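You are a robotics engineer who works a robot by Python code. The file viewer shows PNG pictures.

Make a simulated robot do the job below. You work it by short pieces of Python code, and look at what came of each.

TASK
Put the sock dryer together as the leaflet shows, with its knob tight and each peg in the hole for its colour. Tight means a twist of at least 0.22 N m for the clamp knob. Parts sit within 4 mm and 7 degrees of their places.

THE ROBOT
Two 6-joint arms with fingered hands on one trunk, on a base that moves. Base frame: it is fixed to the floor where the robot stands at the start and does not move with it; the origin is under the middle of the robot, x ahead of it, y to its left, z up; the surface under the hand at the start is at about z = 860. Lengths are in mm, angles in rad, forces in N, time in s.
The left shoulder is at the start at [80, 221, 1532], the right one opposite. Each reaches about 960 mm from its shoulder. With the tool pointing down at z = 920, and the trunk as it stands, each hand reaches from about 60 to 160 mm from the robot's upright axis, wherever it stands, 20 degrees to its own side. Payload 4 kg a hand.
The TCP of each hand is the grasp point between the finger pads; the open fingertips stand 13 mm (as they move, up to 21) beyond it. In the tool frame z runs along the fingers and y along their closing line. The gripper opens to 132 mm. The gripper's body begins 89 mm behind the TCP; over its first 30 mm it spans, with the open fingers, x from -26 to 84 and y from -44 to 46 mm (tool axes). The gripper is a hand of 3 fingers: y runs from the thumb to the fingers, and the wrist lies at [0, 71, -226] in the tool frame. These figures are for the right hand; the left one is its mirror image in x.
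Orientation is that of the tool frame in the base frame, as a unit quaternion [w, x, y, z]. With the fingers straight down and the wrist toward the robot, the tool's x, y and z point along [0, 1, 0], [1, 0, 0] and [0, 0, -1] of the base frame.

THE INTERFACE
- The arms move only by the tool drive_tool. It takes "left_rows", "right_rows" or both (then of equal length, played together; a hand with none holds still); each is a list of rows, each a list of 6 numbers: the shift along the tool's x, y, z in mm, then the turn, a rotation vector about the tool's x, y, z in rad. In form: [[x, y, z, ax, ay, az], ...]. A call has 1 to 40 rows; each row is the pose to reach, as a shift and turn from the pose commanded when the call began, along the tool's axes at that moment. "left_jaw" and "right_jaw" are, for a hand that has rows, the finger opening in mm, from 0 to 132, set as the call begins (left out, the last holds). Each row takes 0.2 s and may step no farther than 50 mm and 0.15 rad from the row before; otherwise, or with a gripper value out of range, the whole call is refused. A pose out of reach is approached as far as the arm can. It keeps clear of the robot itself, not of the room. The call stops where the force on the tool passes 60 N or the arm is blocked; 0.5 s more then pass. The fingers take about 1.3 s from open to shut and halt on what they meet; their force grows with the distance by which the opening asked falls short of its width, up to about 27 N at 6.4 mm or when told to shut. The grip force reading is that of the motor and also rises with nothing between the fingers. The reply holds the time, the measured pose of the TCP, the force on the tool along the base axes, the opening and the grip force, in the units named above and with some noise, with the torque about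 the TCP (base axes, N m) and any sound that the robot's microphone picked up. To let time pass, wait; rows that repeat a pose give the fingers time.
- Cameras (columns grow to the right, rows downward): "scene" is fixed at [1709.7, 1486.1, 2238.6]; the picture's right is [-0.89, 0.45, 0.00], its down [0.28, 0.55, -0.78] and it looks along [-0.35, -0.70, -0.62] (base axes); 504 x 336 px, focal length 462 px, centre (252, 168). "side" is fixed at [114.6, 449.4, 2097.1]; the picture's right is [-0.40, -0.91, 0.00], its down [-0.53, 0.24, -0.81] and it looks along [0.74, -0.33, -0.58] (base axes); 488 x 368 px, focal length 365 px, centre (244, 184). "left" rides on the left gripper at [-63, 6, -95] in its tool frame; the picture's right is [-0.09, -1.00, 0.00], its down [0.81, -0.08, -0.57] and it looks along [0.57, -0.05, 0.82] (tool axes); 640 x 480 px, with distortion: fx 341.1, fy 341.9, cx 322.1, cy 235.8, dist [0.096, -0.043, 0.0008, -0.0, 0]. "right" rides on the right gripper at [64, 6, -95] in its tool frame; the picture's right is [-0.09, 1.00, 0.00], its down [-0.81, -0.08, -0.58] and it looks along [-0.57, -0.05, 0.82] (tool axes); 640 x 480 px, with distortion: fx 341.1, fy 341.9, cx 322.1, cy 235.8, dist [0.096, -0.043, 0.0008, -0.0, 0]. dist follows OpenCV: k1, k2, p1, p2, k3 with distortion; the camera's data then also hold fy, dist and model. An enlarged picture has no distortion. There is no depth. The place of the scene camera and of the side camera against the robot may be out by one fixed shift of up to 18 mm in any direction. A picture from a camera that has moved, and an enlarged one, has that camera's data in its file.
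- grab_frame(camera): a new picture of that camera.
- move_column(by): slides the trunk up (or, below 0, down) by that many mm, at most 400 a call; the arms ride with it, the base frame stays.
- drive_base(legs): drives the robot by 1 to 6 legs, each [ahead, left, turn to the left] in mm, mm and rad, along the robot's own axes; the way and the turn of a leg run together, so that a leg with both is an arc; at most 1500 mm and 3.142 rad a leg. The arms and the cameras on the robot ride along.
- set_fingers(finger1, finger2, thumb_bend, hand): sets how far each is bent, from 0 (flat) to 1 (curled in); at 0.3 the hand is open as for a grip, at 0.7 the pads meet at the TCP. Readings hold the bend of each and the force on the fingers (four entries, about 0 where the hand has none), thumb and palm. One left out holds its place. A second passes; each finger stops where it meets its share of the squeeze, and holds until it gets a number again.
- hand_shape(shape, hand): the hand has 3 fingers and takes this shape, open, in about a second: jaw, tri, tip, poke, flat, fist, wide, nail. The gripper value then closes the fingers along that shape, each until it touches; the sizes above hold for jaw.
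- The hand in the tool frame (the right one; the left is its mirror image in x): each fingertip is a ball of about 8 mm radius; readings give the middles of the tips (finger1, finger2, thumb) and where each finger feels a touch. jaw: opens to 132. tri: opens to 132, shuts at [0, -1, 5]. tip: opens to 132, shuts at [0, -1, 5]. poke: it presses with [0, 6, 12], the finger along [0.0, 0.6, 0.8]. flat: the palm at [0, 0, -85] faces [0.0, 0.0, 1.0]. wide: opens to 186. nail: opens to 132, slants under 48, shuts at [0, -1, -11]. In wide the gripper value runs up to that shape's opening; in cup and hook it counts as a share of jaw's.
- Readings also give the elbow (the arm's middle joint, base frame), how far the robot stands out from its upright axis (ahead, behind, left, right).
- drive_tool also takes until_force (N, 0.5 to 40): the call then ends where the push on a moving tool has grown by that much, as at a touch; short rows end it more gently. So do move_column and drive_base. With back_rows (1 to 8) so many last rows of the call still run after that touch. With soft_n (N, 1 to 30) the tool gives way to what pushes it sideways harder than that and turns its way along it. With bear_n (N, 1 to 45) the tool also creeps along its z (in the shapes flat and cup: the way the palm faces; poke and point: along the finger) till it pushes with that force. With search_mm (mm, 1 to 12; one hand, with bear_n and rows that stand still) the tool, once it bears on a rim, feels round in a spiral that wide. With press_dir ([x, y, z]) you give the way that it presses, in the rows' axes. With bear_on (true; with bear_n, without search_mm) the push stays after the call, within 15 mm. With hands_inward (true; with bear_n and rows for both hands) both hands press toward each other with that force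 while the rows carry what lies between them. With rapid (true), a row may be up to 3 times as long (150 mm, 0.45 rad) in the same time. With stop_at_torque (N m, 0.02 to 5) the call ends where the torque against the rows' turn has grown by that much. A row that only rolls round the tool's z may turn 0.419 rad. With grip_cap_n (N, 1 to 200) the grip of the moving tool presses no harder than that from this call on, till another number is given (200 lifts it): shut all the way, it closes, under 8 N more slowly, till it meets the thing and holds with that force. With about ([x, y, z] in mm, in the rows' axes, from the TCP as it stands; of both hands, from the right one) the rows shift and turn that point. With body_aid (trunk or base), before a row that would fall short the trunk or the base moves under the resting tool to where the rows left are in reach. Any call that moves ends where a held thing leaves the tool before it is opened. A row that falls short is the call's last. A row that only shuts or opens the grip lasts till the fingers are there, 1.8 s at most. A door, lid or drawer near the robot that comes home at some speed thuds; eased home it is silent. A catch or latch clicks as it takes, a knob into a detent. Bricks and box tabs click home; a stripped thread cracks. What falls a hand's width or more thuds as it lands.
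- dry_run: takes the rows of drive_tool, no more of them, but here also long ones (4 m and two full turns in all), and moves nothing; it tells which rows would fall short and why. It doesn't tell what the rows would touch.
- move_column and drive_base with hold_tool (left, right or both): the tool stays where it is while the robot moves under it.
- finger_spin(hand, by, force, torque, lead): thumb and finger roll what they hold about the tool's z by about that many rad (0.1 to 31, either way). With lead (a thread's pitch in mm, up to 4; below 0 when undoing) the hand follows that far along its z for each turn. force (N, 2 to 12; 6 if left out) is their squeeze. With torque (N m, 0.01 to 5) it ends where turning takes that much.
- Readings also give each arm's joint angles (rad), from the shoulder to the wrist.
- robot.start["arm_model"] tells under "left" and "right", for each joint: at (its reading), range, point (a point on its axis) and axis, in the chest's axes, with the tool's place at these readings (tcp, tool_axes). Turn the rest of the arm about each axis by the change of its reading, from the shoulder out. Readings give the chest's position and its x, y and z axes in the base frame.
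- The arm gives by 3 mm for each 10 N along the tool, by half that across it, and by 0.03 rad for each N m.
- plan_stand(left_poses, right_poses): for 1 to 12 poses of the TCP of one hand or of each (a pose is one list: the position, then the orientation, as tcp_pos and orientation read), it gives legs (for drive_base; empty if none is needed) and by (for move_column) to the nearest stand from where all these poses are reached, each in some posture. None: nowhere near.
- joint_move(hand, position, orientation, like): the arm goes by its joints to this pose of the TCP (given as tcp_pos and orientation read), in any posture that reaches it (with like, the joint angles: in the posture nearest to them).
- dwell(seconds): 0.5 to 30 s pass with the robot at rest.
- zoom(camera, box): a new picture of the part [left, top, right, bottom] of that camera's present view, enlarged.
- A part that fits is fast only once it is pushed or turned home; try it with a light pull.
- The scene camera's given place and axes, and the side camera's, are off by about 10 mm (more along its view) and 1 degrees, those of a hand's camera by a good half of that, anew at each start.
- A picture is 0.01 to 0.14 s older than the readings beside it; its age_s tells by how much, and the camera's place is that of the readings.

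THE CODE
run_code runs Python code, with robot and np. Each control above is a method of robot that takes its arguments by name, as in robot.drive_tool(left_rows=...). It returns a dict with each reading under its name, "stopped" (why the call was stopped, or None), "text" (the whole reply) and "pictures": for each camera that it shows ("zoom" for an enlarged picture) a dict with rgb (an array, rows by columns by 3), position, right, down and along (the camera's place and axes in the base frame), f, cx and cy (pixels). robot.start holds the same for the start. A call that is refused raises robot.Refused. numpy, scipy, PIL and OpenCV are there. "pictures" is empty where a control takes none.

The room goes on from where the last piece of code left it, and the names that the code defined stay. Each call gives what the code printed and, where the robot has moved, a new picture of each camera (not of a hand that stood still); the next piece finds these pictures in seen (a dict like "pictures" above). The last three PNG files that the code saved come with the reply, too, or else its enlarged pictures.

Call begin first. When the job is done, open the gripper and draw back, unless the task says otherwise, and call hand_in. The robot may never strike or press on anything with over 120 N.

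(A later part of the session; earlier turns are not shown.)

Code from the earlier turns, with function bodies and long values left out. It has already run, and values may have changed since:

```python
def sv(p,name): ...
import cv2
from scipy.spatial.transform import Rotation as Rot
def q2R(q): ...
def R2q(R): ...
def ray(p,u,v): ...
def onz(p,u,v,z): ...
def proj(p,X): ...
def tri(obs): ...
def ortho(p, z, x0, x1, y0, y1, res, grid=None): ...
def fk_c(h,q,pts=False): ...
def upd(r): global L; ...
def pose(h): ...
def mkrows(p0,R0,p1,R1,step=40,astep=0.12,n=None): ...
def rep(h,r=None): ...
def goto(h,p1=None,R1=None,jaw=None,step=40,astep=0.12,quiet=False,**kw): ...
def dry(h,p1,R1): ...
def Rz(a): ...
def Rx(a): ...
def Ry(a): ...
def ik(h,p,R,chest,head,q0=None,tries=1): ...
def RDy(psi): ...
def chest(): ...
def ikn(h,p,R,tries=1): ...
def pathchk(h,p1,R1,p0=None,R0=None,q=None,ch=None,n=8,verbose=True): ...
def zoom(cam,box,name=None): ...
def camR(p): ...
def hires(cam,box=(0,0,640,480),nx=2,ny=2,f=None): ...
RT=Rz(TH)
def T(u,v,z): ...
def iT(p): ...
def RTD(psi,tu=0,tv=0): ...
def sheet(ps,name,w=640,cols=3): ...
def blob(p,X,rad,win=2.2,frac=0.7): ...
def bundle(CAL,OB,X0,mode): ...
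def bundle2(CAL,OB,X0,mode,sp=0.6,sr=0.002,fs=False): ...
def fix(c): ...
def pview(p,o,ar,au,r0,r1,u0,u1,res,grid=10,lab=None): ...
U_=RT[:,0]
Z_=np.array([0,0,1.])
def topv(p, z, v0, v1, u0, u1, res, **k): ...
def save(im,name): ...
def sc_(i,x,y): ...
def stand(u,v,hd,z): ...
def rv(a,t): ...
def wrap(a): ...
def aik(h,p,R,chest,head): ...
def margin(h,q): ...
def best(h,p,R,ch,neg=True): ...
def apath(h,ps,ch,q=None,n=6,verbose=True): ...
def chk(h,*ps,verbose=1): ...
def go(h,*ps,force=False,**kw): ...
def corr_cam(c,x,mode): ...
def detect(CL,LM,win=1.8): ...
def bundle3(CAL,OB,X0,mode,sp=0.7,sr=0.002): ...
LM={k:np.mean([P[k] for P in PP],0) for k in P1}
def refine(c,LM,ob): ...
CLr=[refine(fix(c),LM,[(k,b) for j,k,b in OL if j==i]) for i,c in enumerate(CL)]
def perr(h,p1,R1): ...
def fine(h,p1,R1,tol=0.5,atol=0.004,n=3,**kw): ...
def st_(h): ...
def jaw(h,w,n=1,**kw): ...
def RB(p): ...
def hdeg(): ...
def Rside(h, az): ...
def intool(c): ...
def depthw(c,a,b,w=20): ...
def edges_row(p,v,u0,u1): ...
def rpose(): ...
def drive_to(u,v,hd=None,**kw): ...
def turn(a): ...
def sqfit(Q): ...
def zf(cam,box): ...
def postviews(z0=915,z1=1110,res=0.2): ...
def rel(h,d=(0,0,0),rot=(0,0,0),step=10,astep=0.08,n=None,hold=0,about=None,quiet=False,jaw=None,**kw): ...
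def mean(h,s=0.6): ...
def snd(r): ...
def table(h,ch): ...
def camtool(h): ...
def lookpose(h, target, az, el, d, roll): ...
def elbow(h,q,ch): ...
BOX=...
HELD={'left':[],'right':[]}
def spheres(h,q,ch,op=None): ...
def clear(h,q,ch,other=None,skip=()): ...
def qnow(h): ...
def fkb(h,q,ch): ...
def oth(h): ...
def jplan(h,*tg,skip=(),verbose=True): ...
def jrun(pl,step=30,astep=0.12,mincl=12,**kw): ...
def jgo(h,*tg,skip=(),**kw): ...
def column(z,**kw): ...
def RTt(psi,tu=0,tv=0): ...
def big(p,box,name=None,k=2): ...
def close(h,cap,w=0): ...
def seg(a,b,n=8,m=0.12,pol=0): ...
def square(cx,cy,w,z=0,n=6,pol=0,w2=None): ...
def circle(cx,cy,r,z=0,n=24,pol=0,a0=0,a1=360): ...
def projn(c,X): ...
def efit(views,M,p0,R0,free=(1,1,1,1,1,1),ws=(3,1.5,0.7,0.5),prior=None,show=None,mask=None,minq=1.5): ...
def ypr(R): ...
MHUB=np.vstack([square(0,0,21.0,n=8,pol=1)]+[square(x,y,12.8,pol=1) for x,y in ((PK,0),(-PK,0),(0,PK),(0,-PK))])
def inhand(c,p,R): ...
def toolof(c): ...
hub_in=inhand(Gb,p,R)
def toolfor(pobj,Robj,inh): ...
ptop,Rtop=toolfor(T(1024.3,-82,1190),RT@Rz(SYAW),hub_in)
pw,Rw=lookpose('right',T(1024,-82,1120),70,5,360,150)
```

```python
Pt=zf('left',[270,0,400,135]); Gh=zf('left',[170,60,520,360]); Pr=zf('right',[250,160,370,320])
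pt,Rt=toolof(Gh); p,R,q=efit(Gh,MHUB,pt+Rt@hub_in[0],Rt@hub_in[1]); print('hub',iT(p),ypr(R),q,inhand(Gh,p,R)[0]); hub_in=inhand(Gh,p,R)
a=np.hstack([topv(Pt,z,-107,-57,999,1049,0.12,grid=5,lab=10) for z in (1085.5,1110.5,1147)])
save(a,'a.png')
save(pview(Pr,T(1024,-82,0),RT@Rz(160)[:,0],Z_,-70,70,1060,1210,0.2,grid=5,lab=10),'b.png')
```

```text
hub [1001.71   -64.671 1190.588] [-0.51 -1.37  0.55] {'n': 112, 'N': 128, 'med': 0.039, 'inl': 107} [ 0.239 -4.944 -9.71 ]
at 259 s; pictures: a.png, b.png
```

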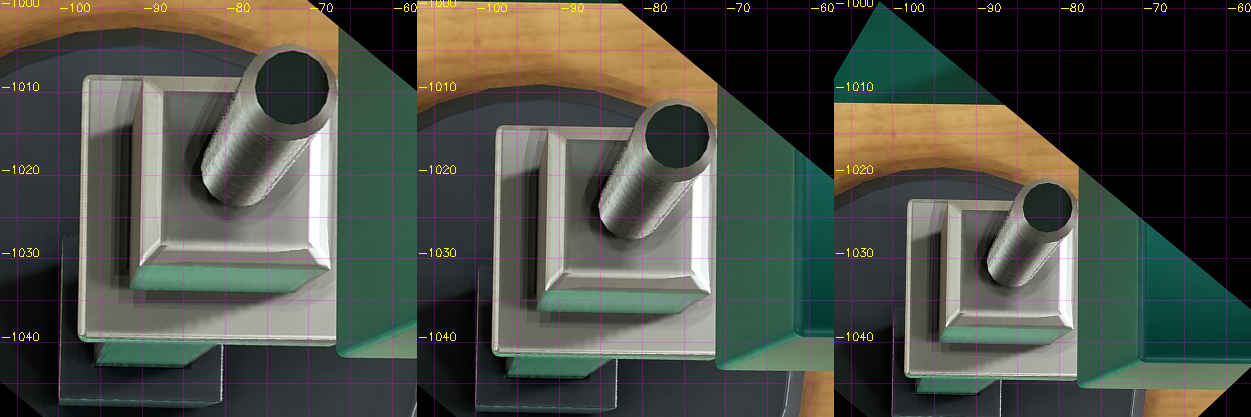

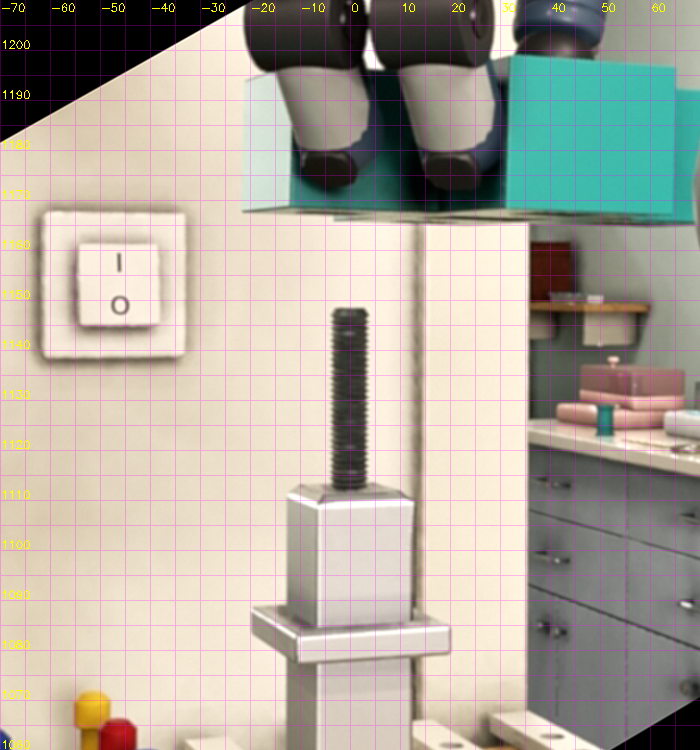

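```python
def shift_obj(h,p,R,p1,R1,step=10,astep=0.08,hold=2,**kw):
    # move the tool so that an object now measured at (p,R) comes to (p1,R1)
    pt,Rt=pose(h); D=R1@R.T; rows=mkrows(pt,Rt,np.array(p1)+D@(pt-p),D@Rt,step,astep); rows+=[rows[-1]]*hold
    r=upd(robot.drive_tool(**{h+'_rows':rows},**kw)); snd(r); st_(h); return r
def hubnow(show=None):
    global hub_in
    G=zf('left',[170,60,520,360]); pt,Rt=toolof(G); p,R,q=efit(G,MHUB,pt+Rt@hub_in[0],Rt@hub_in[1],show=show); hub_in=inhand(G,p,R); print('hub',iT(p).round(2),ypr(R),q,hub_in[0]); return p,R,G
POST=np.array([1023.9,-81.5]); PY=-0.85
shift_obj('left',p,R,T(*POST,1185),RT@Rz(PY))
p,R,G=hubnow()
shift_obj('left',p,R,T(*POST,1142),RT@Rz(PY),step=6)
p,R,G=hubnow('a.png')
Pr=zf('right',[250,160,370,320]); save(pview(Pr,T(1024,-82,0),RT@Rz(160)[:,0],Z_,-70,70,1060,1170,0.2,grid=5,lab=10),'b.png')
```

```text
left t 259.8 T [1029.8  -78.2 1179.5] F [ 1.1  0.1 -0.8] M [ 0.03 -0.01  0.02] open 57.1 grip 16.0 J [-0.83  0.76  1.12 -0.72 -1.81 -1.74] 
hub [1024.84  -82.24 1186.97] [-0.93 -0.13 -0.13] {'n': 111, 'N': 128, 'med': 0.04, 'inl': 104} [ 0.221 -4.943 -9.747]
left t 261.8 T [1026.   -77.6 1134. ] F [-0.1 -0.3 -0.8] M [-0.   -0.01 -0.01] open 57.1 grip 15.6 J [-0.83  0.75  1.   -0.72 -1.71 -1.66] 
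hub [1022.07  -80.99 1141.28] [-0.89  0.05  0.43] {'n': 103, 'N': 128, 'med': 0.04, 'inl': 101} [ 0.196 -4.927 -9.808]
at 262 s; pictures: scene, left, side, a.png, b.png
```

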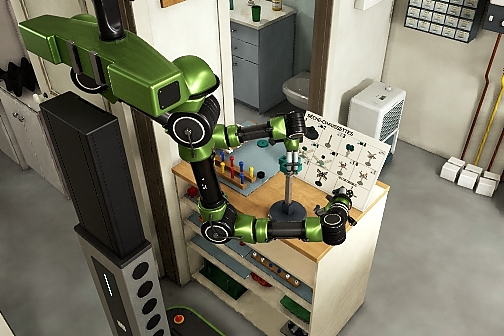

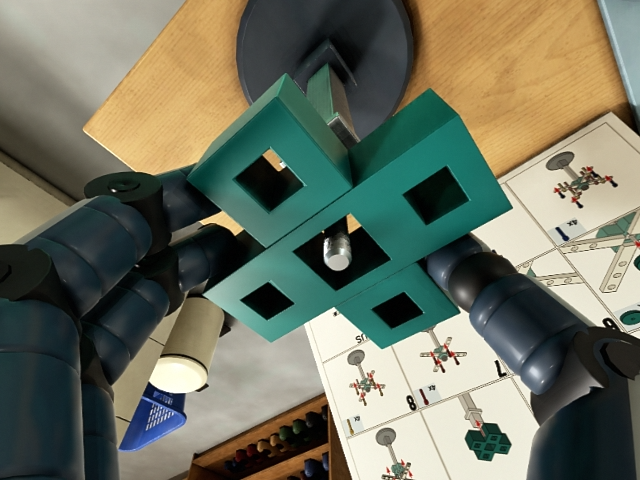

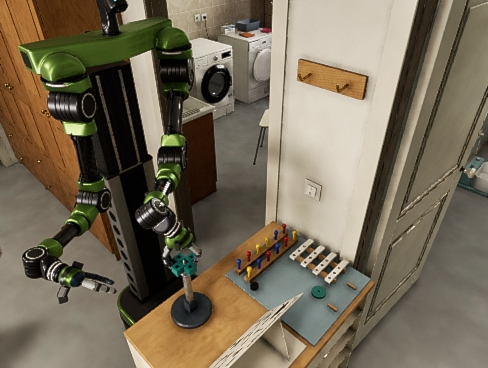

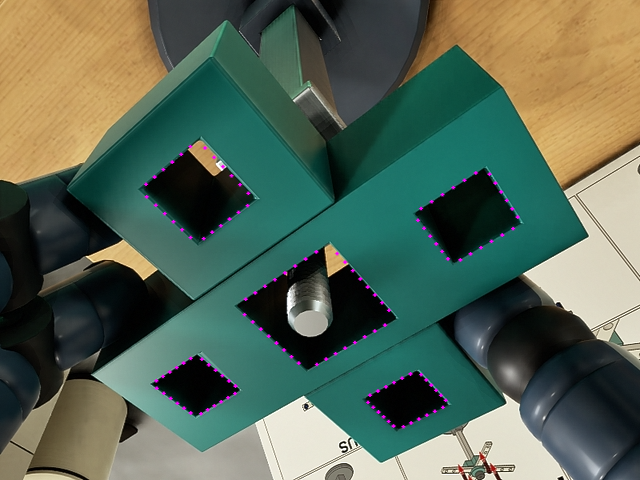

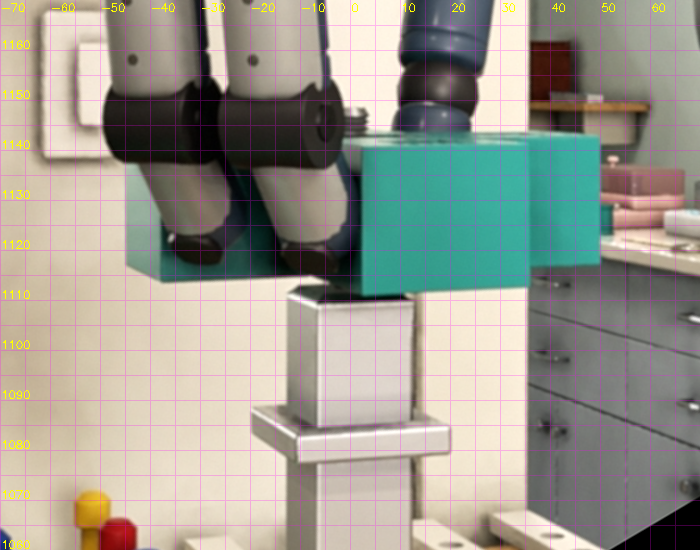

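```python
rel('left',(1.2,-0.3,-1),hold=3); p,R,G=hubnow()
e=POST-iT(p)[:2]; print(e)
if np.abs(e).max()>0.7: rel('left',(*(0.6*e),-0.5),hold=3); p,R,G=hubnow()
r=rel('left',(0,0,-34),step=1.5,until_force=4); snd(r); p,R,G=hubnow()
```

```text
left t 262.7 T [1028.1  -77.6 1130.4] F [-0.1  0.4 -0.7] M [-0.01  0.01  0.02] open 57.1 grip 16.1 J [-0.84  0.74  1.   -0.72 -1.71 -1.66] 
hub [1023.75  -81.98 1138.62] [-0.95  0.09  0.26] {'n': 112, 'N': 128, 'med': 0.033, 'inl': 108} [ 0.215 -4.953 -9.754]
[0.155 0.485]
left t 267.8 T [1028.6  -80.3 1104.6] F [0.1 0.1 0.8] M [ 0.04 -0.06  0.01] open 57.1 grip 15.9 J [-0.84  0.74  0.94 -0.71 -1.66 -1.61] stopped in row 23 (left hand): the force on the tool changed by as much as was asked; the commanded pose now lies on the row's line, as far along as the tool got
hub [1023.55  -83.23 1111.83] [-1.22 -0.01 -0.25] {'n': 110, 'N': 128, 'med': 0.041, 'inl': 109} [ 0.271 -5.207 -9.739]
at 268 s; pictures: scene, left, side, 361_zoom.png, 363_zoom.png
```

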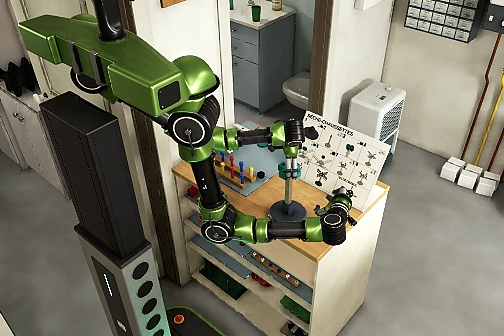

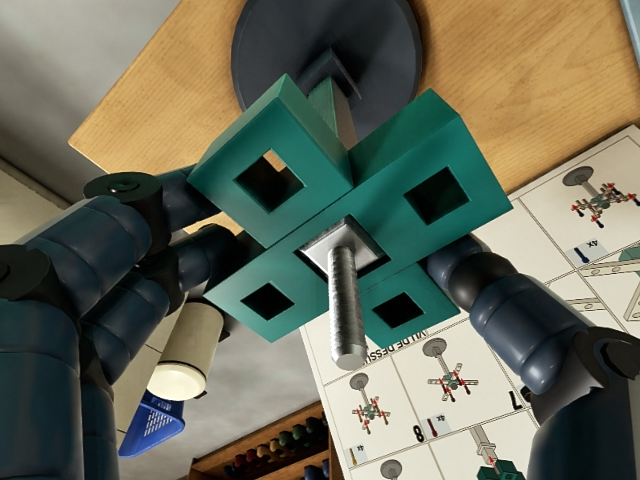

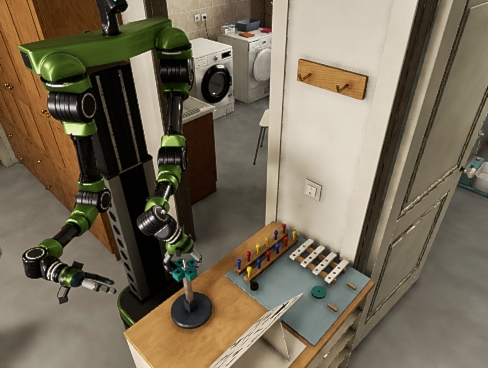

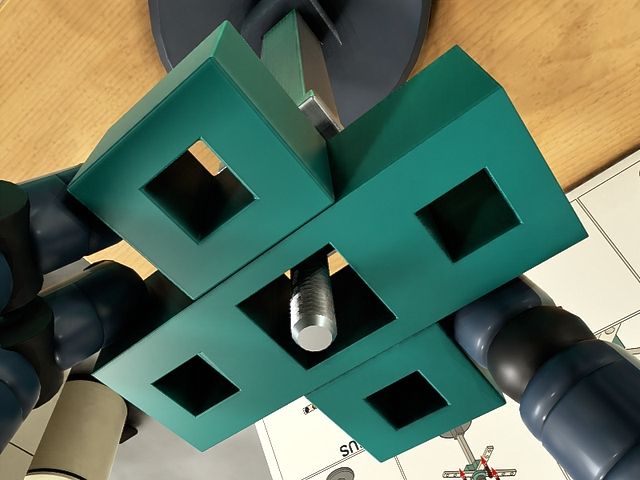

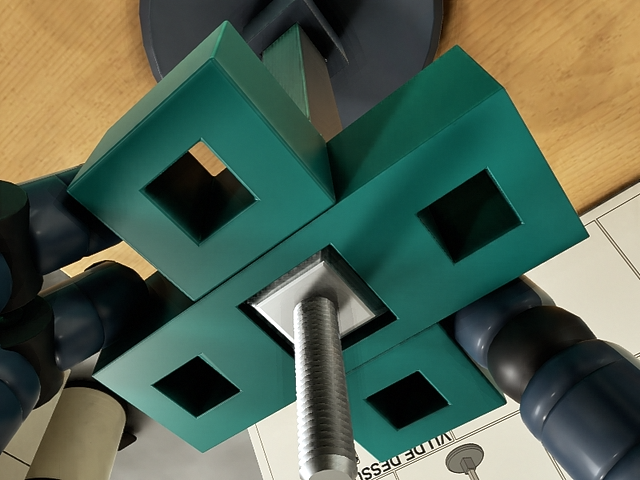

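```python
r=rel('left',(0,0,-2.5),hold=2); snd(r); mean('left')
r=rel('left',(0,0,2.5),hold=1)
jaw('left',80); HELD['left']=[]
rel('left',(0,0,65),step=12); upd(robot.dwell(seconds=0.5))
G=zf('left',[220,20,450,230]); p,R,q=efit(G,MHUB,T(*POST,1111.5),RT@Rz(PY),show='a.png'); print(iT(p),ypr(R),q)
Pr=zf('right',[250,160,370,320]); save(pview(Pr,T(1024,-82,0),RT@Rz(160)[:,0],Z_,-70,70,1060,1170,0.2,grid=5,lab=10),'b.png')
BOX['hub']=[978,1070,-128,-36,1080,1112]
```

```text
left t 268.5 T [1028.4  -80.6 1104.3] F [ 0.5 -0.5  3.3] M [ 0.05 -0.03 -0.02] open 57.1 grip 16.4 J [-0.83  0.74  0.93 -0.71 -1.65 -1.61] 
left T [1028.2  -80.5 1104.3] meanF [0.24 0.42 4.08] M [ 0.06 -0.04  0.01]
left t 269.8 T [1027.4  -79.6 1104.2] F [ 1.2 -0.3  1.5] M [ 0.04 -0.01  0.01] open 57.1 grip 16.0 J [-0.83  0.74  0.94 -0.71 -1.66 -1.61] 
left t 271.0 T [1027.4  -79.8 1104.1] F [-0.2 -0.3  0.1] M [ 0.01 -0.02  0.02] open 79.8 grip 0.0 J [-0.83  0.74  0.94 -0.71 -1.66 -1.61] 
left t 272.7 T [1028.1  -77.9 1167.9] F [-0.  -1.4 -0.9] M [-0.02 -0.01 -0.01] open 79.7 grip 0.0 J [-0.84  0.76  1.08 -0.73 -1.78 -1.73] 
[1023.48   -82.381 1111.78 ] [-1.02  0.01 -0.17] {'n': 115, 'N': 128, 'med': 0.035, 'inl': 114}
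at 273 s; pictures: scene, left, side, a.png, b.png
```

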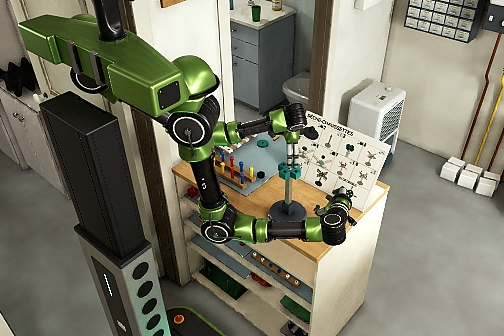

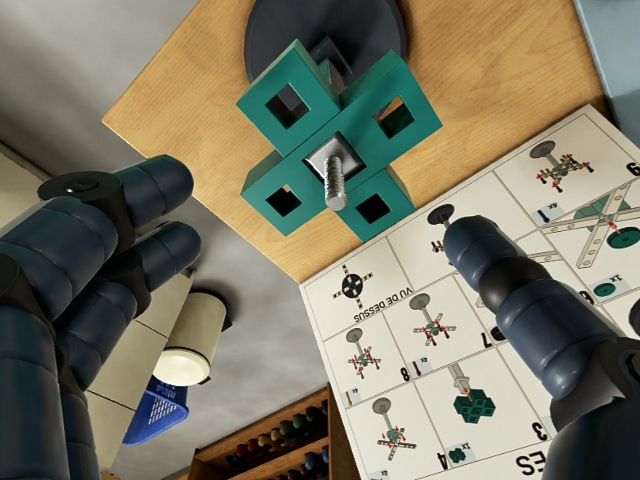

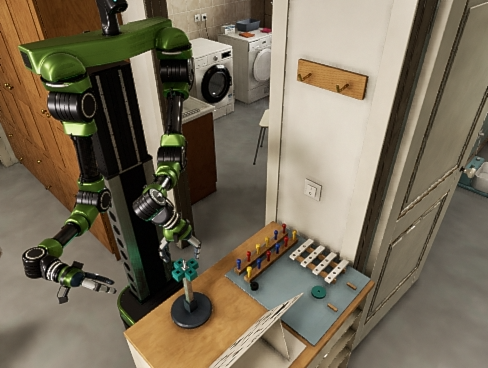

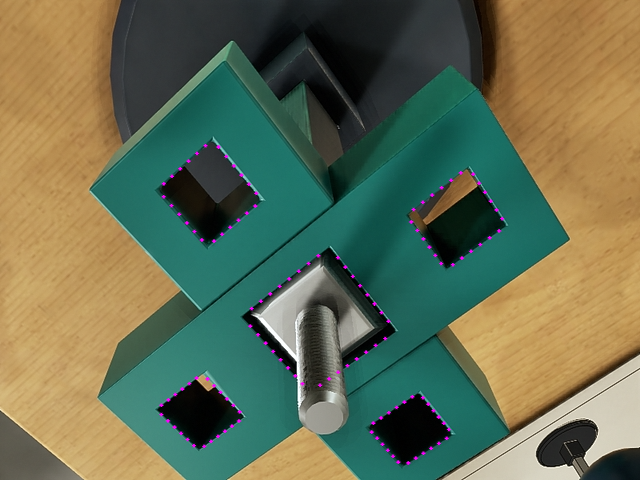

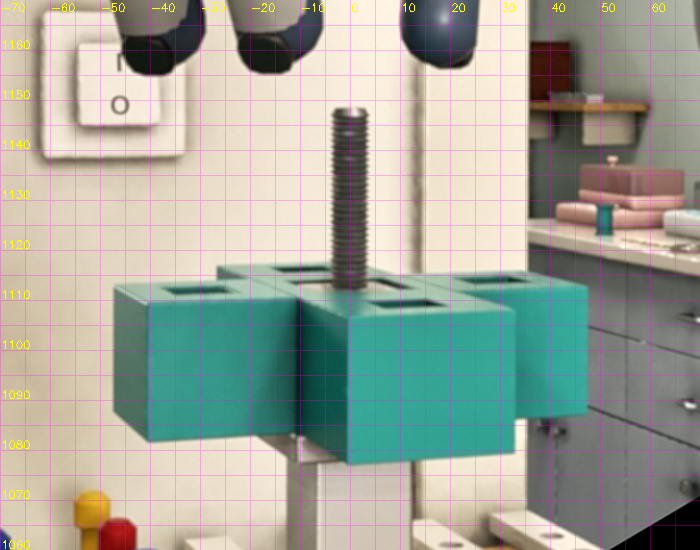

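```python
HUBP=(p,R)
zs=[zoom('left',b)['rgb'][::-1,::-1] for b in ([310,250,400,325],[350,385,440,480],[335,315,425,395],[400,285,490,365])]
save(np.vstack([np.hstack(zs[:2]),np.hstack(zs[2:])]),'a.png')
zs=[zoom('left',b)['rgb'][::-1,::-1] for b in ([520,125,620,205],[430,355,520,465])]
save(np.hstack(zs),'b.png')
```

```text
at 273 s; pictures: a.png, b.png
```

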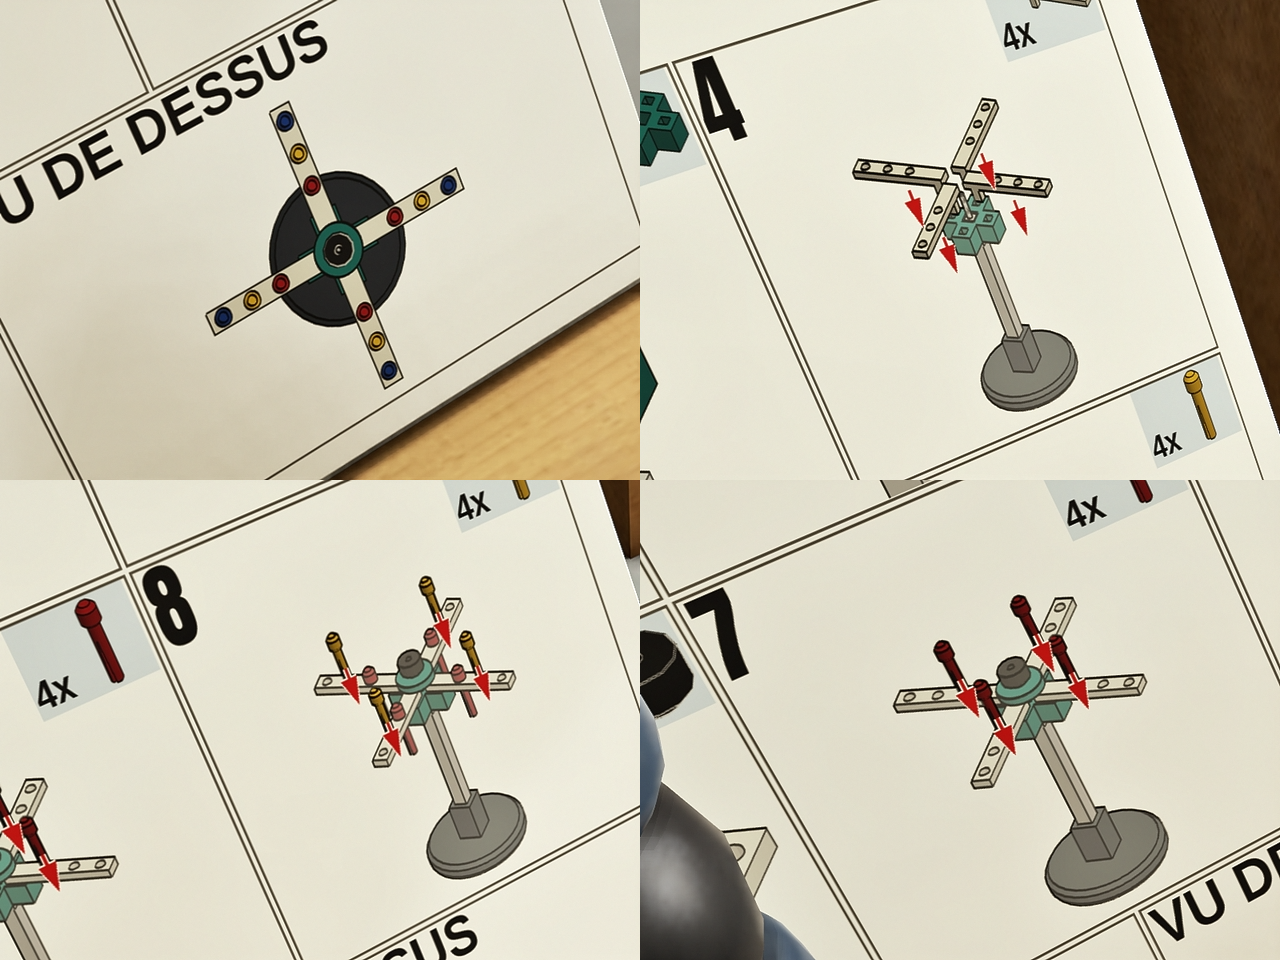

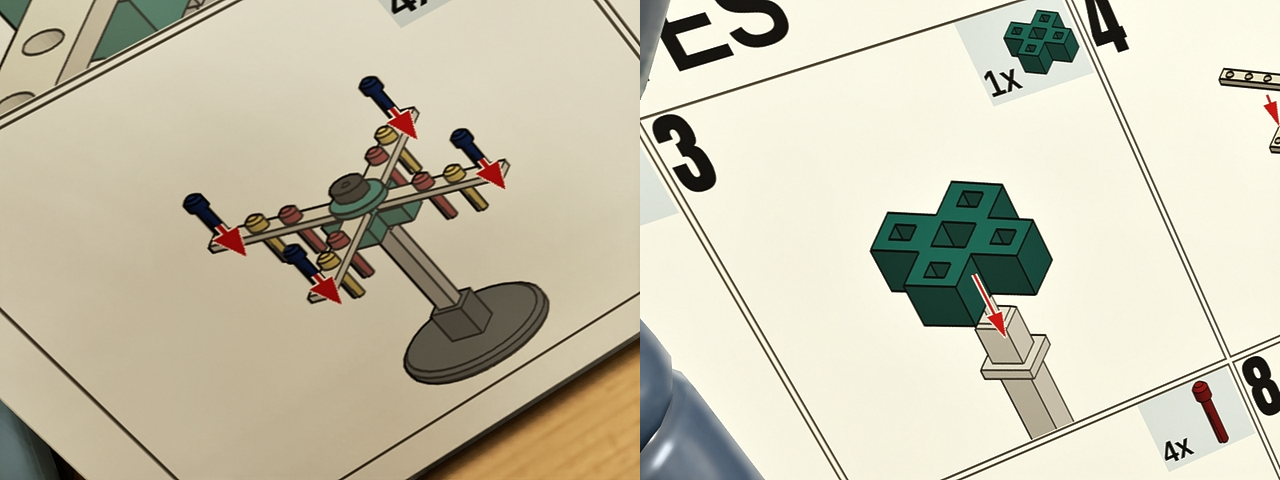

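```python
W1=zf('right',[330,235,400,305]); c3=CLr[3]
H_,W_=c3['rgb'].shape[:2]; x0,y0=int(290*W_/500),int((735-425)*H_/425)
save(np.hstack([W1['rgb'],cv2.resize(c3['rgb'][y0:y0+300,x0:x0+300],(480,480),interpolation=cv2.INTER_CUBIC)]),'a.png'); print(x0,y0,c3['rgb'][y0:y0+300,x0:x0+300].shape)
save(np.hstack([pview(c,T(0,vv,0),U_,Z_,780,960,1080,1220,0.5,grid=20,lab=20) for vv in (-700,) for c in (W1,c3)]),'b.png')
```

```text
655 683 (254, 300, 3)
at 273 s; pictures: a.png, b.png
```

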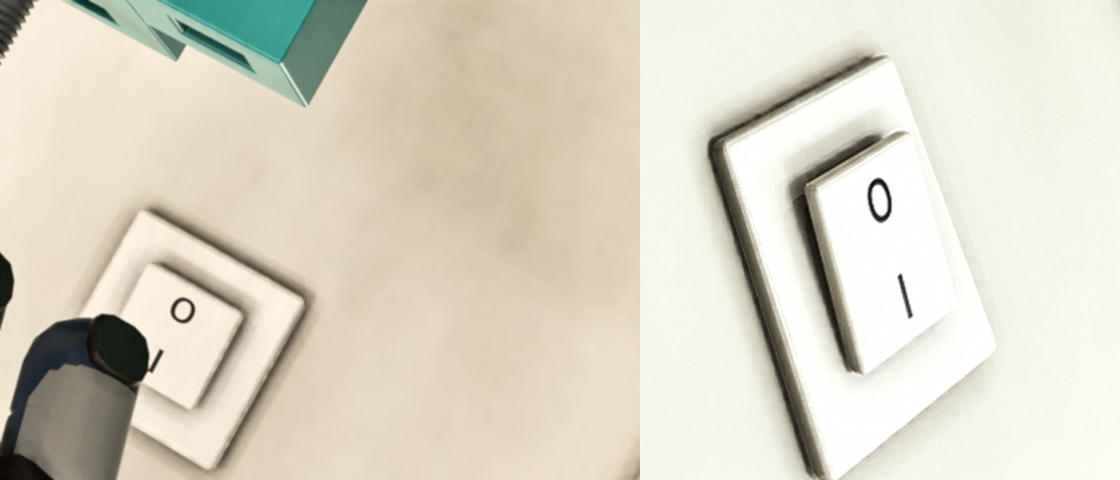

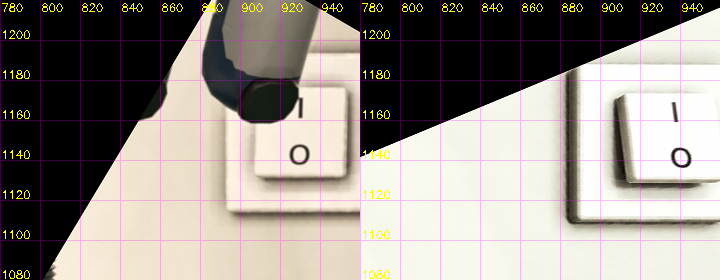

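```python
for a,b in (((183,310),(880,200)),((143,212),(724,148)),((304,300),(888,58))):
    X,e=tri([(W1,*a),(c3,x0+(b[0]-640)*300/480,y0+b[1]*254/480)]); print(iT(X),e)
SL={i:(iT(LM[f'a{i}0'])[:2]) for i in range(4)}
for i in range(4):
  res=[]
  for su in (1440,1470,1500):
    for sv_ in (-270,-230,-180,-130):
      for sz in range(1380,1590,40):
        ms=[best('left',T(SL[i][0],-598,z),RTD(-0.4),stand(su,sv_,180.8,sz)) for z in (903,950)]
        res.append((round(float(min(m for m,q in ms)),2),su,sv_,sz,None if ms[0][1] is None else round(float(ms[0][1][6]),2)))
  res.sort(reverse=True); print(i,res[:6])
```

```text
[ 932.111 -691.029 1141.35 ] [1.6, 1.6]
[ 893.405 -705.666 1114.028] [1.5, 1.5]
[ 970.34  -705.789 1113.413] [1.5, 1.5]
0 [(0.34, 1440, -130, 1420, 2.61), (0.3, 1440, -130, 1380, 2.66), (0.27, 1470, -130, 1380, 2.63), (0.27, 1440, -180, 1460, 2.67), (0.25, 1470, -180, 1420, 2.69), (0.24, 1440, -180, 1420, 2.72)]
1 [(0.41, 1440, -130, 1500, 2.51), (0.37, 1470, -130, 1460, 2.57), (0.37, 1440, -130, 1460, 2.58), (0.35, 1440, -180, 1540, 2.57), (0.34, 1500, -130, 1420, 2.61), (0.33, 1470, -130, 1420, 2.62)]
2 [(0.47, 1470, -130, 1540, 2.44), (0.47, 1440, -130, 1540, 2.45), (0.46, 1440, -130, 1580, 2.35), (0.42, 1440, -130, 1500, 2.52), (0.41, 1500, -130, 1500, 2.51), (0.41, 1470, -130, 1500, 2.52)]
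3 [(0.56, 1440, -130, 1580, 2.35), (0.54, 1470, -130, 1580, 2.36), (0.5, 1440, -130, 1540, 2.43), (0.48, 1470, -130, 1540, 2.45), (0.47, 1500, -130, 1540, 2.45), (0.46, 1500, -130, 1580, 2.35)]
at 273 s; pictures: none, as the robot has not moved
```

```python
BOX['wall']=[540,1140,-900,-712,0,2500]; BOX['frame']=[540,690,-900,-695,0,2500]; BOX['frame2']=[1060,1160,-900,-695,0,2500]; BOX['switch']=[888,975,-720,-688,1108,1195]
fine('left',T(1024,-82,1180),RTD(-20),n=0,jaw=34); jaw('left',34,3)
Pf=fix(hires('right',(200,200,380,420),1,2)); pt,Rt=pose('left')
save(pview(Pf,pt,Rt[:,1],-Rt[:,2],-100,100,-20,150,0.2,grid=5,lab=10),'a.png')
```

```text
left t 275.7 T [1024.7  -83.4 1181.1] F [-0.3 -1.1  0.8] M [ 0.03 -0.    0.  ] open 34.0 grip 0.1 J [-0.75  0.58  1.44 -0.26 -1.37 -2.78] 
left t 276.4 T [1024.7  -83.4 1181. ] F [ 0.4 -0.4 -1.2] M [ 0.03 -0.03 -0.02] open 34.0 grip 0.2 J [-0.75  0.58  1.44 -0.26 -1.37 -2.78]
at 276 s; pictures: scene, left, side, a.png
```

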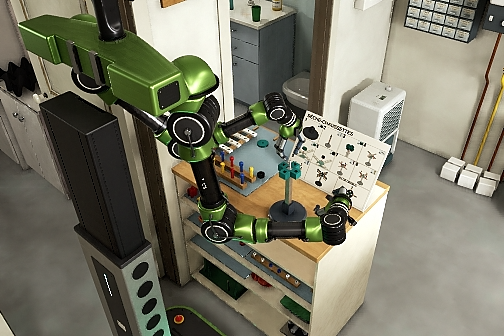

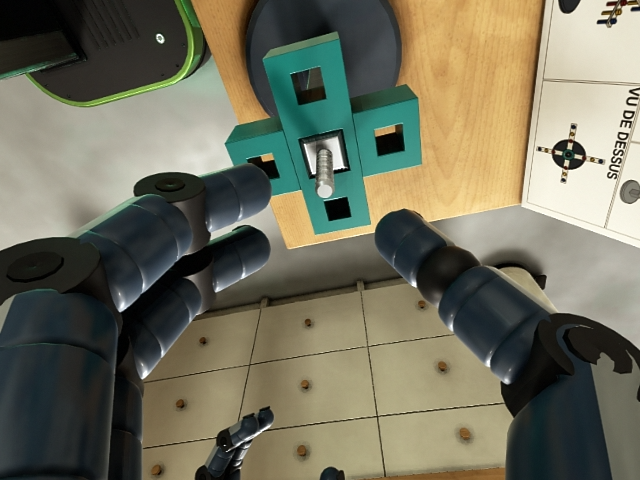

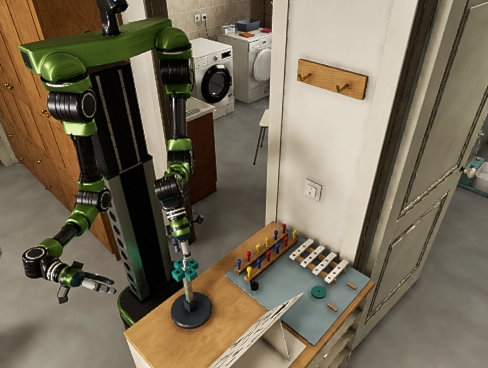

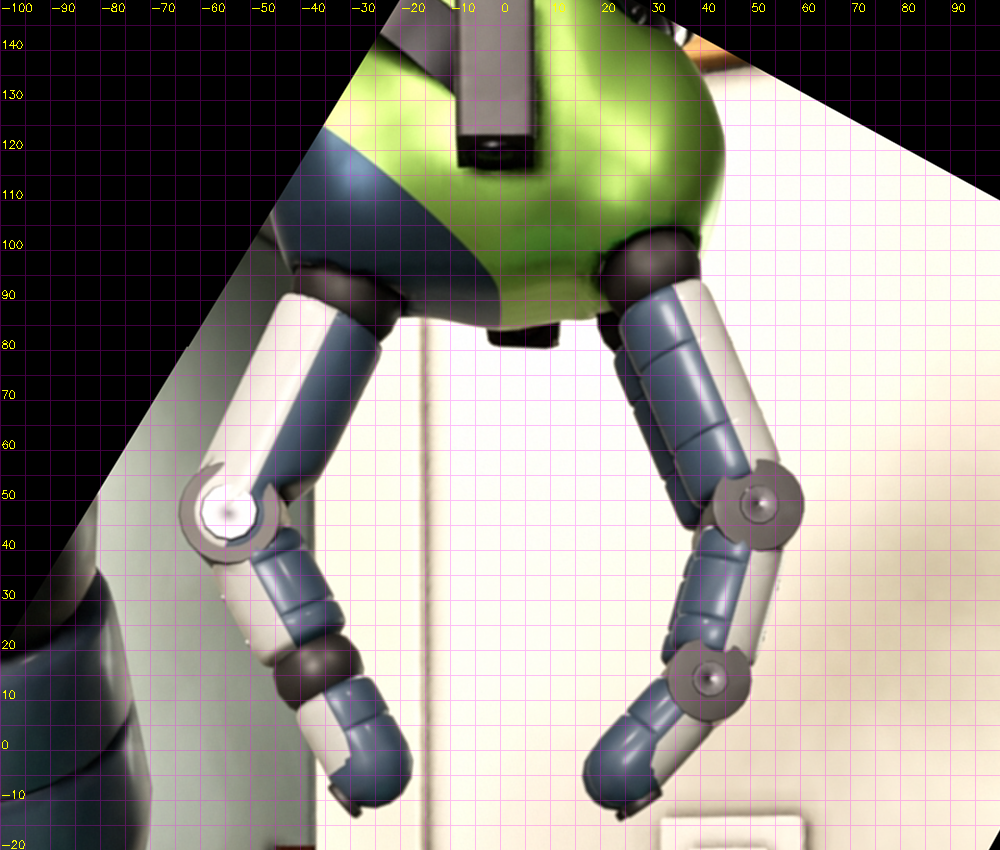

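```python
HX=[43.7,79.55,115.4]
MSL=np.vstack([circle(x,0,6.7,pol=1) for x in HX]+[seg((-12.3,-12,0),(130.7,-12,0),24,0.03,pol=-1),seg((130.7,12,0),(-12.3,12,0),24,0.03,pol=-1),seg((-12.3,12,0),(-12.3,-12,0),8,pol=-1)])
def transit(sign,z=1130):
    # left hand in front of its shoulder, tool down, wrist roll on the given side
    p=RB([560,250,z]); R=Rz(hdeg())@RDy(150*sign); return (p,R)
pl=jplan('left',(T(1040,-300,1190),RTD(20)),transit(+1))
r=jrun(pl)
if r: drive_to(1448,-170); column(1545)
```

```text
-> [-0.49  0.33  1.87 -0.49 -1.67 -2.5 ] clear (21.0, 'stud1') margin 0.33 zmin 1180
  -> [ 0.16  0.19  1.88  0.42 -1.5   2.55] clear (80.0, 'frame210') margin 0.45 zmin 1130
left t 291.6 T [1029.5 -527.2 1128.6] F [ 1.5 -0.3 -0.2] M [-0.    0.02  0.01] open 34.0 grip 0.0 J [ 0.16  0.18  1.9   0.42 -1.51  2.56] 
robot [1446.  -170.5 -179.6] None stands out [621.0, 290.0, 342.0, 607.0]
chest 1547.4 None
at 295 s; pictures: scene, right, left, side
```

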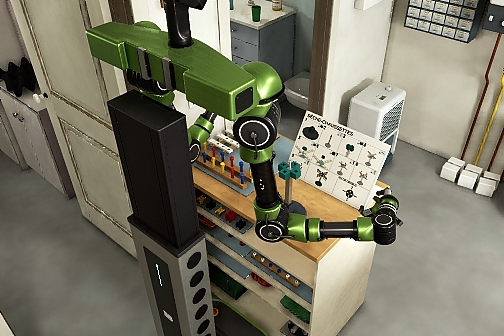

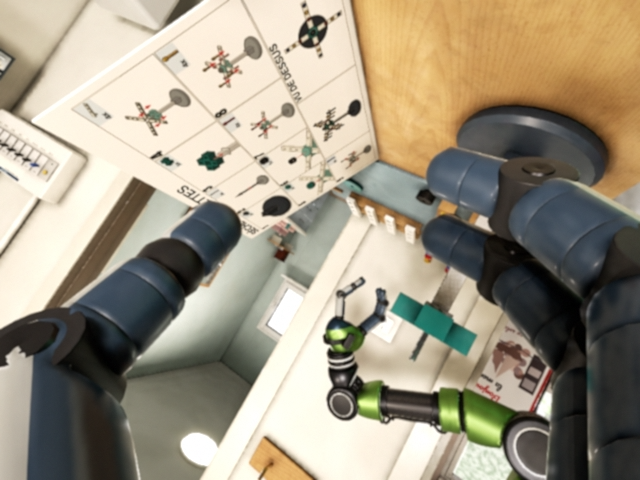

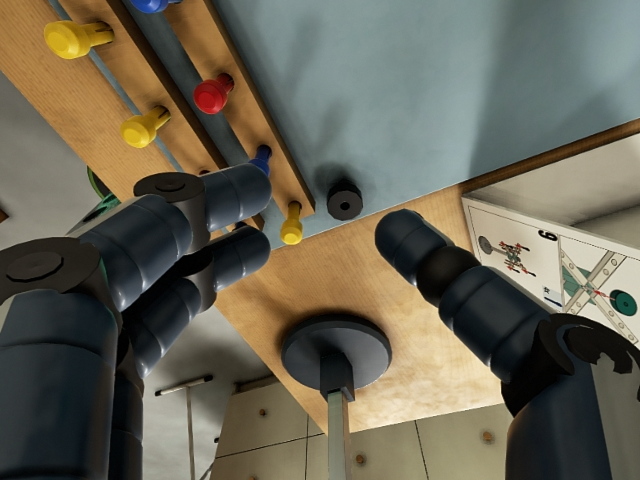

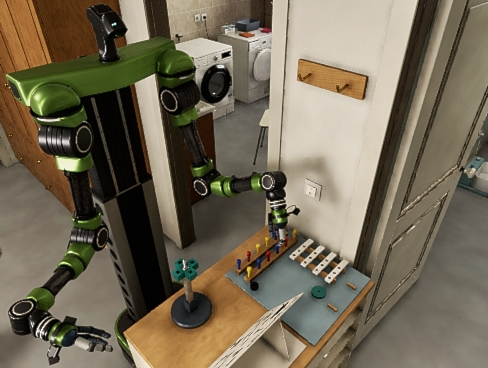

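```python
def slat0(i):
    R=RT@Rz(89.6); return LM[f'a{i}0']-R[:,0]*43.7,R
def slatfit(p,R,show=None,box=(230,0,420,400),**k):
    G=fix(hires('left',box,1,2)); p,R,q=efit(G,MSL,p,R,show=show,**k); print('slat',iT(p).round(2),ypr(R),q); return p,R,G
def graspA(p,R,x=60,dz=-0.7):
    Rt=np.array([R[:,0],-R[:,1],-R[:,2]]).T; return p+R@np.array([x,0,dz]),Rt
def pickA(i):
    p,R=slat0(i); pg,Rg=graspA(p,R)
    r=jgo('left',(pg+[0,0,95]+T(0,30,0),Rg),left_jaw=36)
    if not r: return
    fine('left',pg+[0,0,40],Rg,step=15,n=0); upd(robot.dwell(seconds=0.5))
    p,R,G=slatfit(p,R,show='a.png',free=(1,1,0,0,0,1)); pg,Rg=graspA(p,R)
    pt,Rt=toolof(G); print('cam tool vs reading',iT(pt-pose('left')[0]))
    fine('left',pg,Rg,step=8,n=1); return p,R
ps=pickA(3)
```

```text
-> [ 0.42  0.2   1.59  0.3  -1.16  2.68] clear (22.0, 'switch8') margin 0.32 zmin 1000
left t 297.6 T [ 888.3 -572.8 1001. ] F [-0.5 -0.4 -0.1] M [ 0.01 -0.01  0.01] open 35.5 grip 0.1 J [ 0.41  0.18  1.62  0.3  -1.16  2.69] 
left t 299.1 T [ 887.6 -605.9  944.7] F [ 0.5  0.4 -0.2] M [ 0.02  0.   -0.02] open 35.5 grip 0.1 J [ 0.48  0.22  1.4   0.37 -1.02  2.55] 
slat [ 888.75 -664.02  905.58] [89.51  0.    0.  ] {'n': 85, 'N': 128, 'med': 0.097, 'inl': 85}
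cam tool vs reading [-0.214 -0.111 -2.285]
left t 301.6 T [ 889.2 -604.7  906.3] F [ 0.6 -0.9 -0.1] M [0.06 0.01 0.  ] open 35.5 grip 0.0 J [ 0.47  0.22  1.29  0.38 -0.91  2.51]
at 302 s; pictures: scene, left, side, a.png
```

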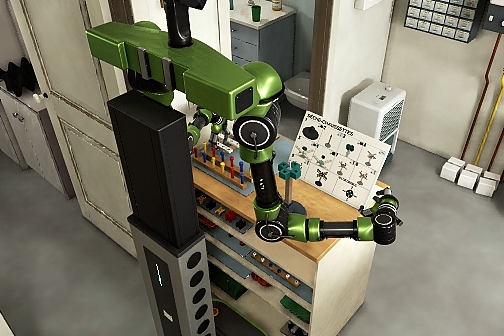

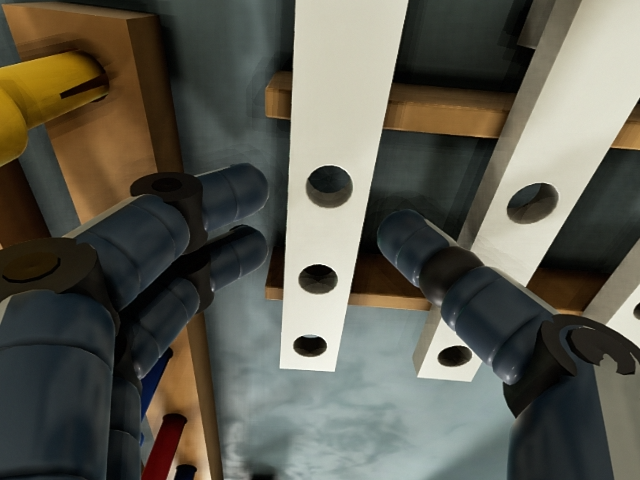

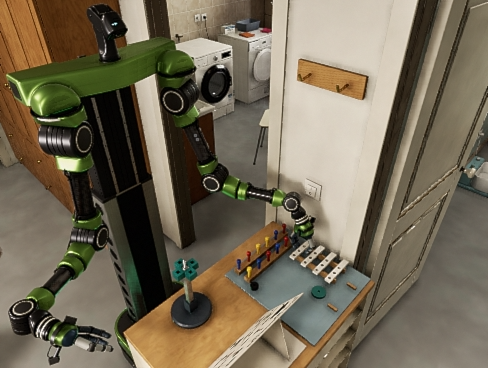

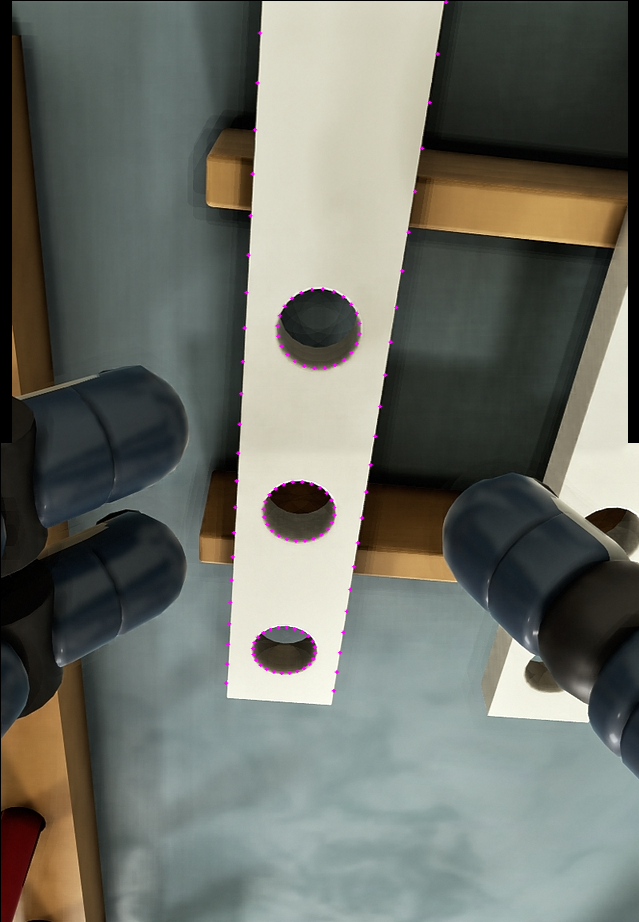

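```python
def slatin(guess=None,show=None):
    global sl_in
    G=fix(hires('left',(230,0,420,400),1,2)); pt,Rt=toolof(G); g=guess or sl_in
    p,R,q=efit(G,MSL,pt+Rt@g[0],Rt@g[1],show=show,ws=(4,2,1,0.6,0.5)); sl_in=inhand(G,p,R)
    print('slat',iT(p).round(2),ypr(R),q,'in hand',sl_in[0].round(2),np.degrees(Rot.from_matrix(np.diag([1,-1,-1])@sl_in[1] if sl_in[1][0,0]>0 else np.diag([-1,1,-1])@sl_in[1]).as_rotvec()).round(2)); return p,R,G
close('left',14)
sl_in=(np.array([-60,0,-1.]),np.diag([1,-1,-1.]))
slatin()
rel('left',(0,0,15),step=4); mean('left')
p,R,G=slatin(show='a.png')
```

```text
left t 303.7 T [ 889.6 -604.7  906.3] F [-0.7  0.1 -0.5] M [ 0.01 -0.01 -0.02] open 19.8 grip 13.7 J [ 0.47  0.22  1.29  0.38 -0.91  2.51] 
 tips [[-11.3, 17.2, 4.8], [11.9, 16.4, 5.0], [-0.5, -19.0, 4.4]] touch [[-12.0, 12.5, 4.8], [11.1, 11.4, 5.1], [-0.6, -11.6, 3.9]] ff [5.9, 7.3, 0.0, 0.0, 13.2, 0.0]
slat [ 889.86 -663.95  904.22] [90.15  1.42 -0.38] {'n': 94, 'N': 128, 'med': 0.062, 'inl': 91} in hand [-60.47   0.8    0.85] [ 1.51 -0.99  0.56]
left t 304.9 T [ 889.8 -604.   920.3] F [-0.  -0.3 -0.5] M [-0.06  0.01 -0.04] open 19.8 grip 14.3 J [ 0.47  0.22  1.34  0.37 -0.95  2.53] 
left T [ 890.2 -603.9  920.7] meanF [0.18 0.23 0.16] M [ 0.03 -0.    0.05]
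slat [ 890.24 -663.53  919.07] [90.22  1.16 -0.27] {'n': 92, 'N': 128, 'med': 0.061, 'inl': 88} in hand [-60.46   0.8    0.74] [ 1.26 -0.86  0.54]
at 306 s; pictures: scene, left, side, a.png
```

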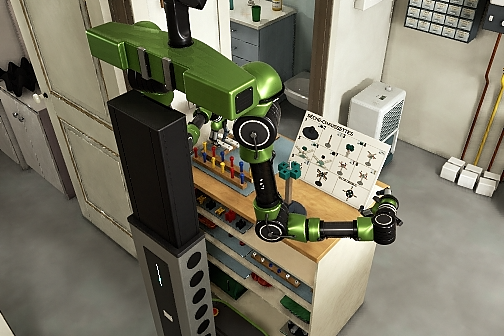

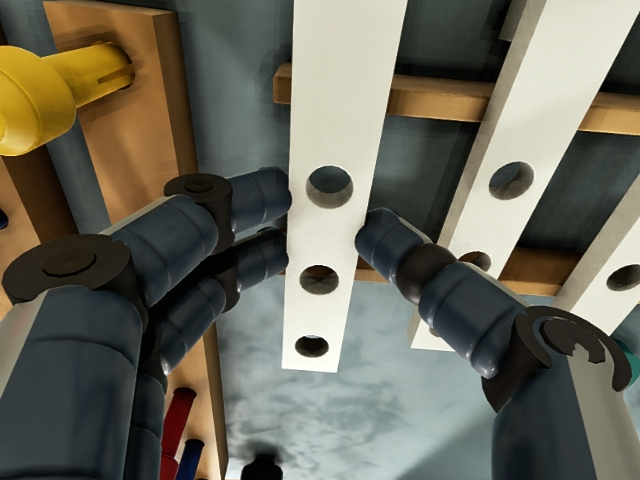

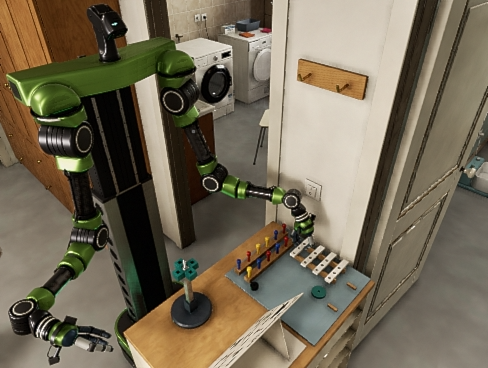

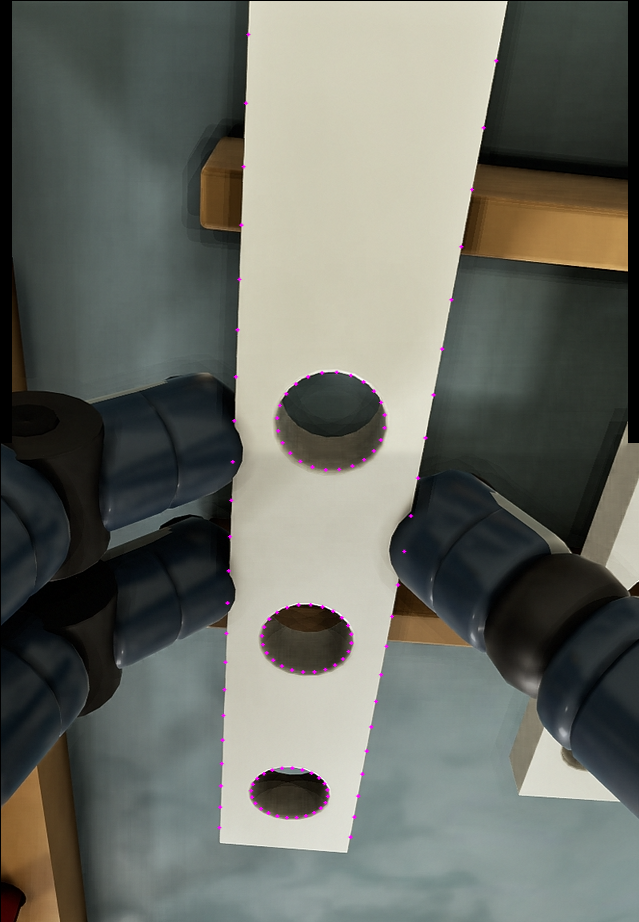

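```python
def held_slat():
    p,R=sl_in; HELD['left']=[(tuple(p+R@np.array([x,0,-5.])),13) for x in np.linspace(-5,122,8)]+[(tuple(p+R@np.array([0,0,-24.])),10)]
held_slat()
rel('left',(0,10,70),step=10)
r=jgo('left',transit(+1,1090),step=25)
if r:
    column(1585); drive_to(1585,-267)
    p,R,G=slatin()
```

```text
left t 307.6 T [ 890.1 -594.6  991. ] F [-0.3  0.7 -0.8] M [ 0.01  0.05 -0.01] open 19.8 grip 14.0 J [ 0.45  0.2   1.57  0.31 -1.14  2.63] 
  -> [ 0.15  0.19  1.87  0.42 -1.49  2.55] clear (4.0, 'switch8') margin 0.45 zmin 991
NOT RUN
at 308 s; pictures: scene, left, side
```

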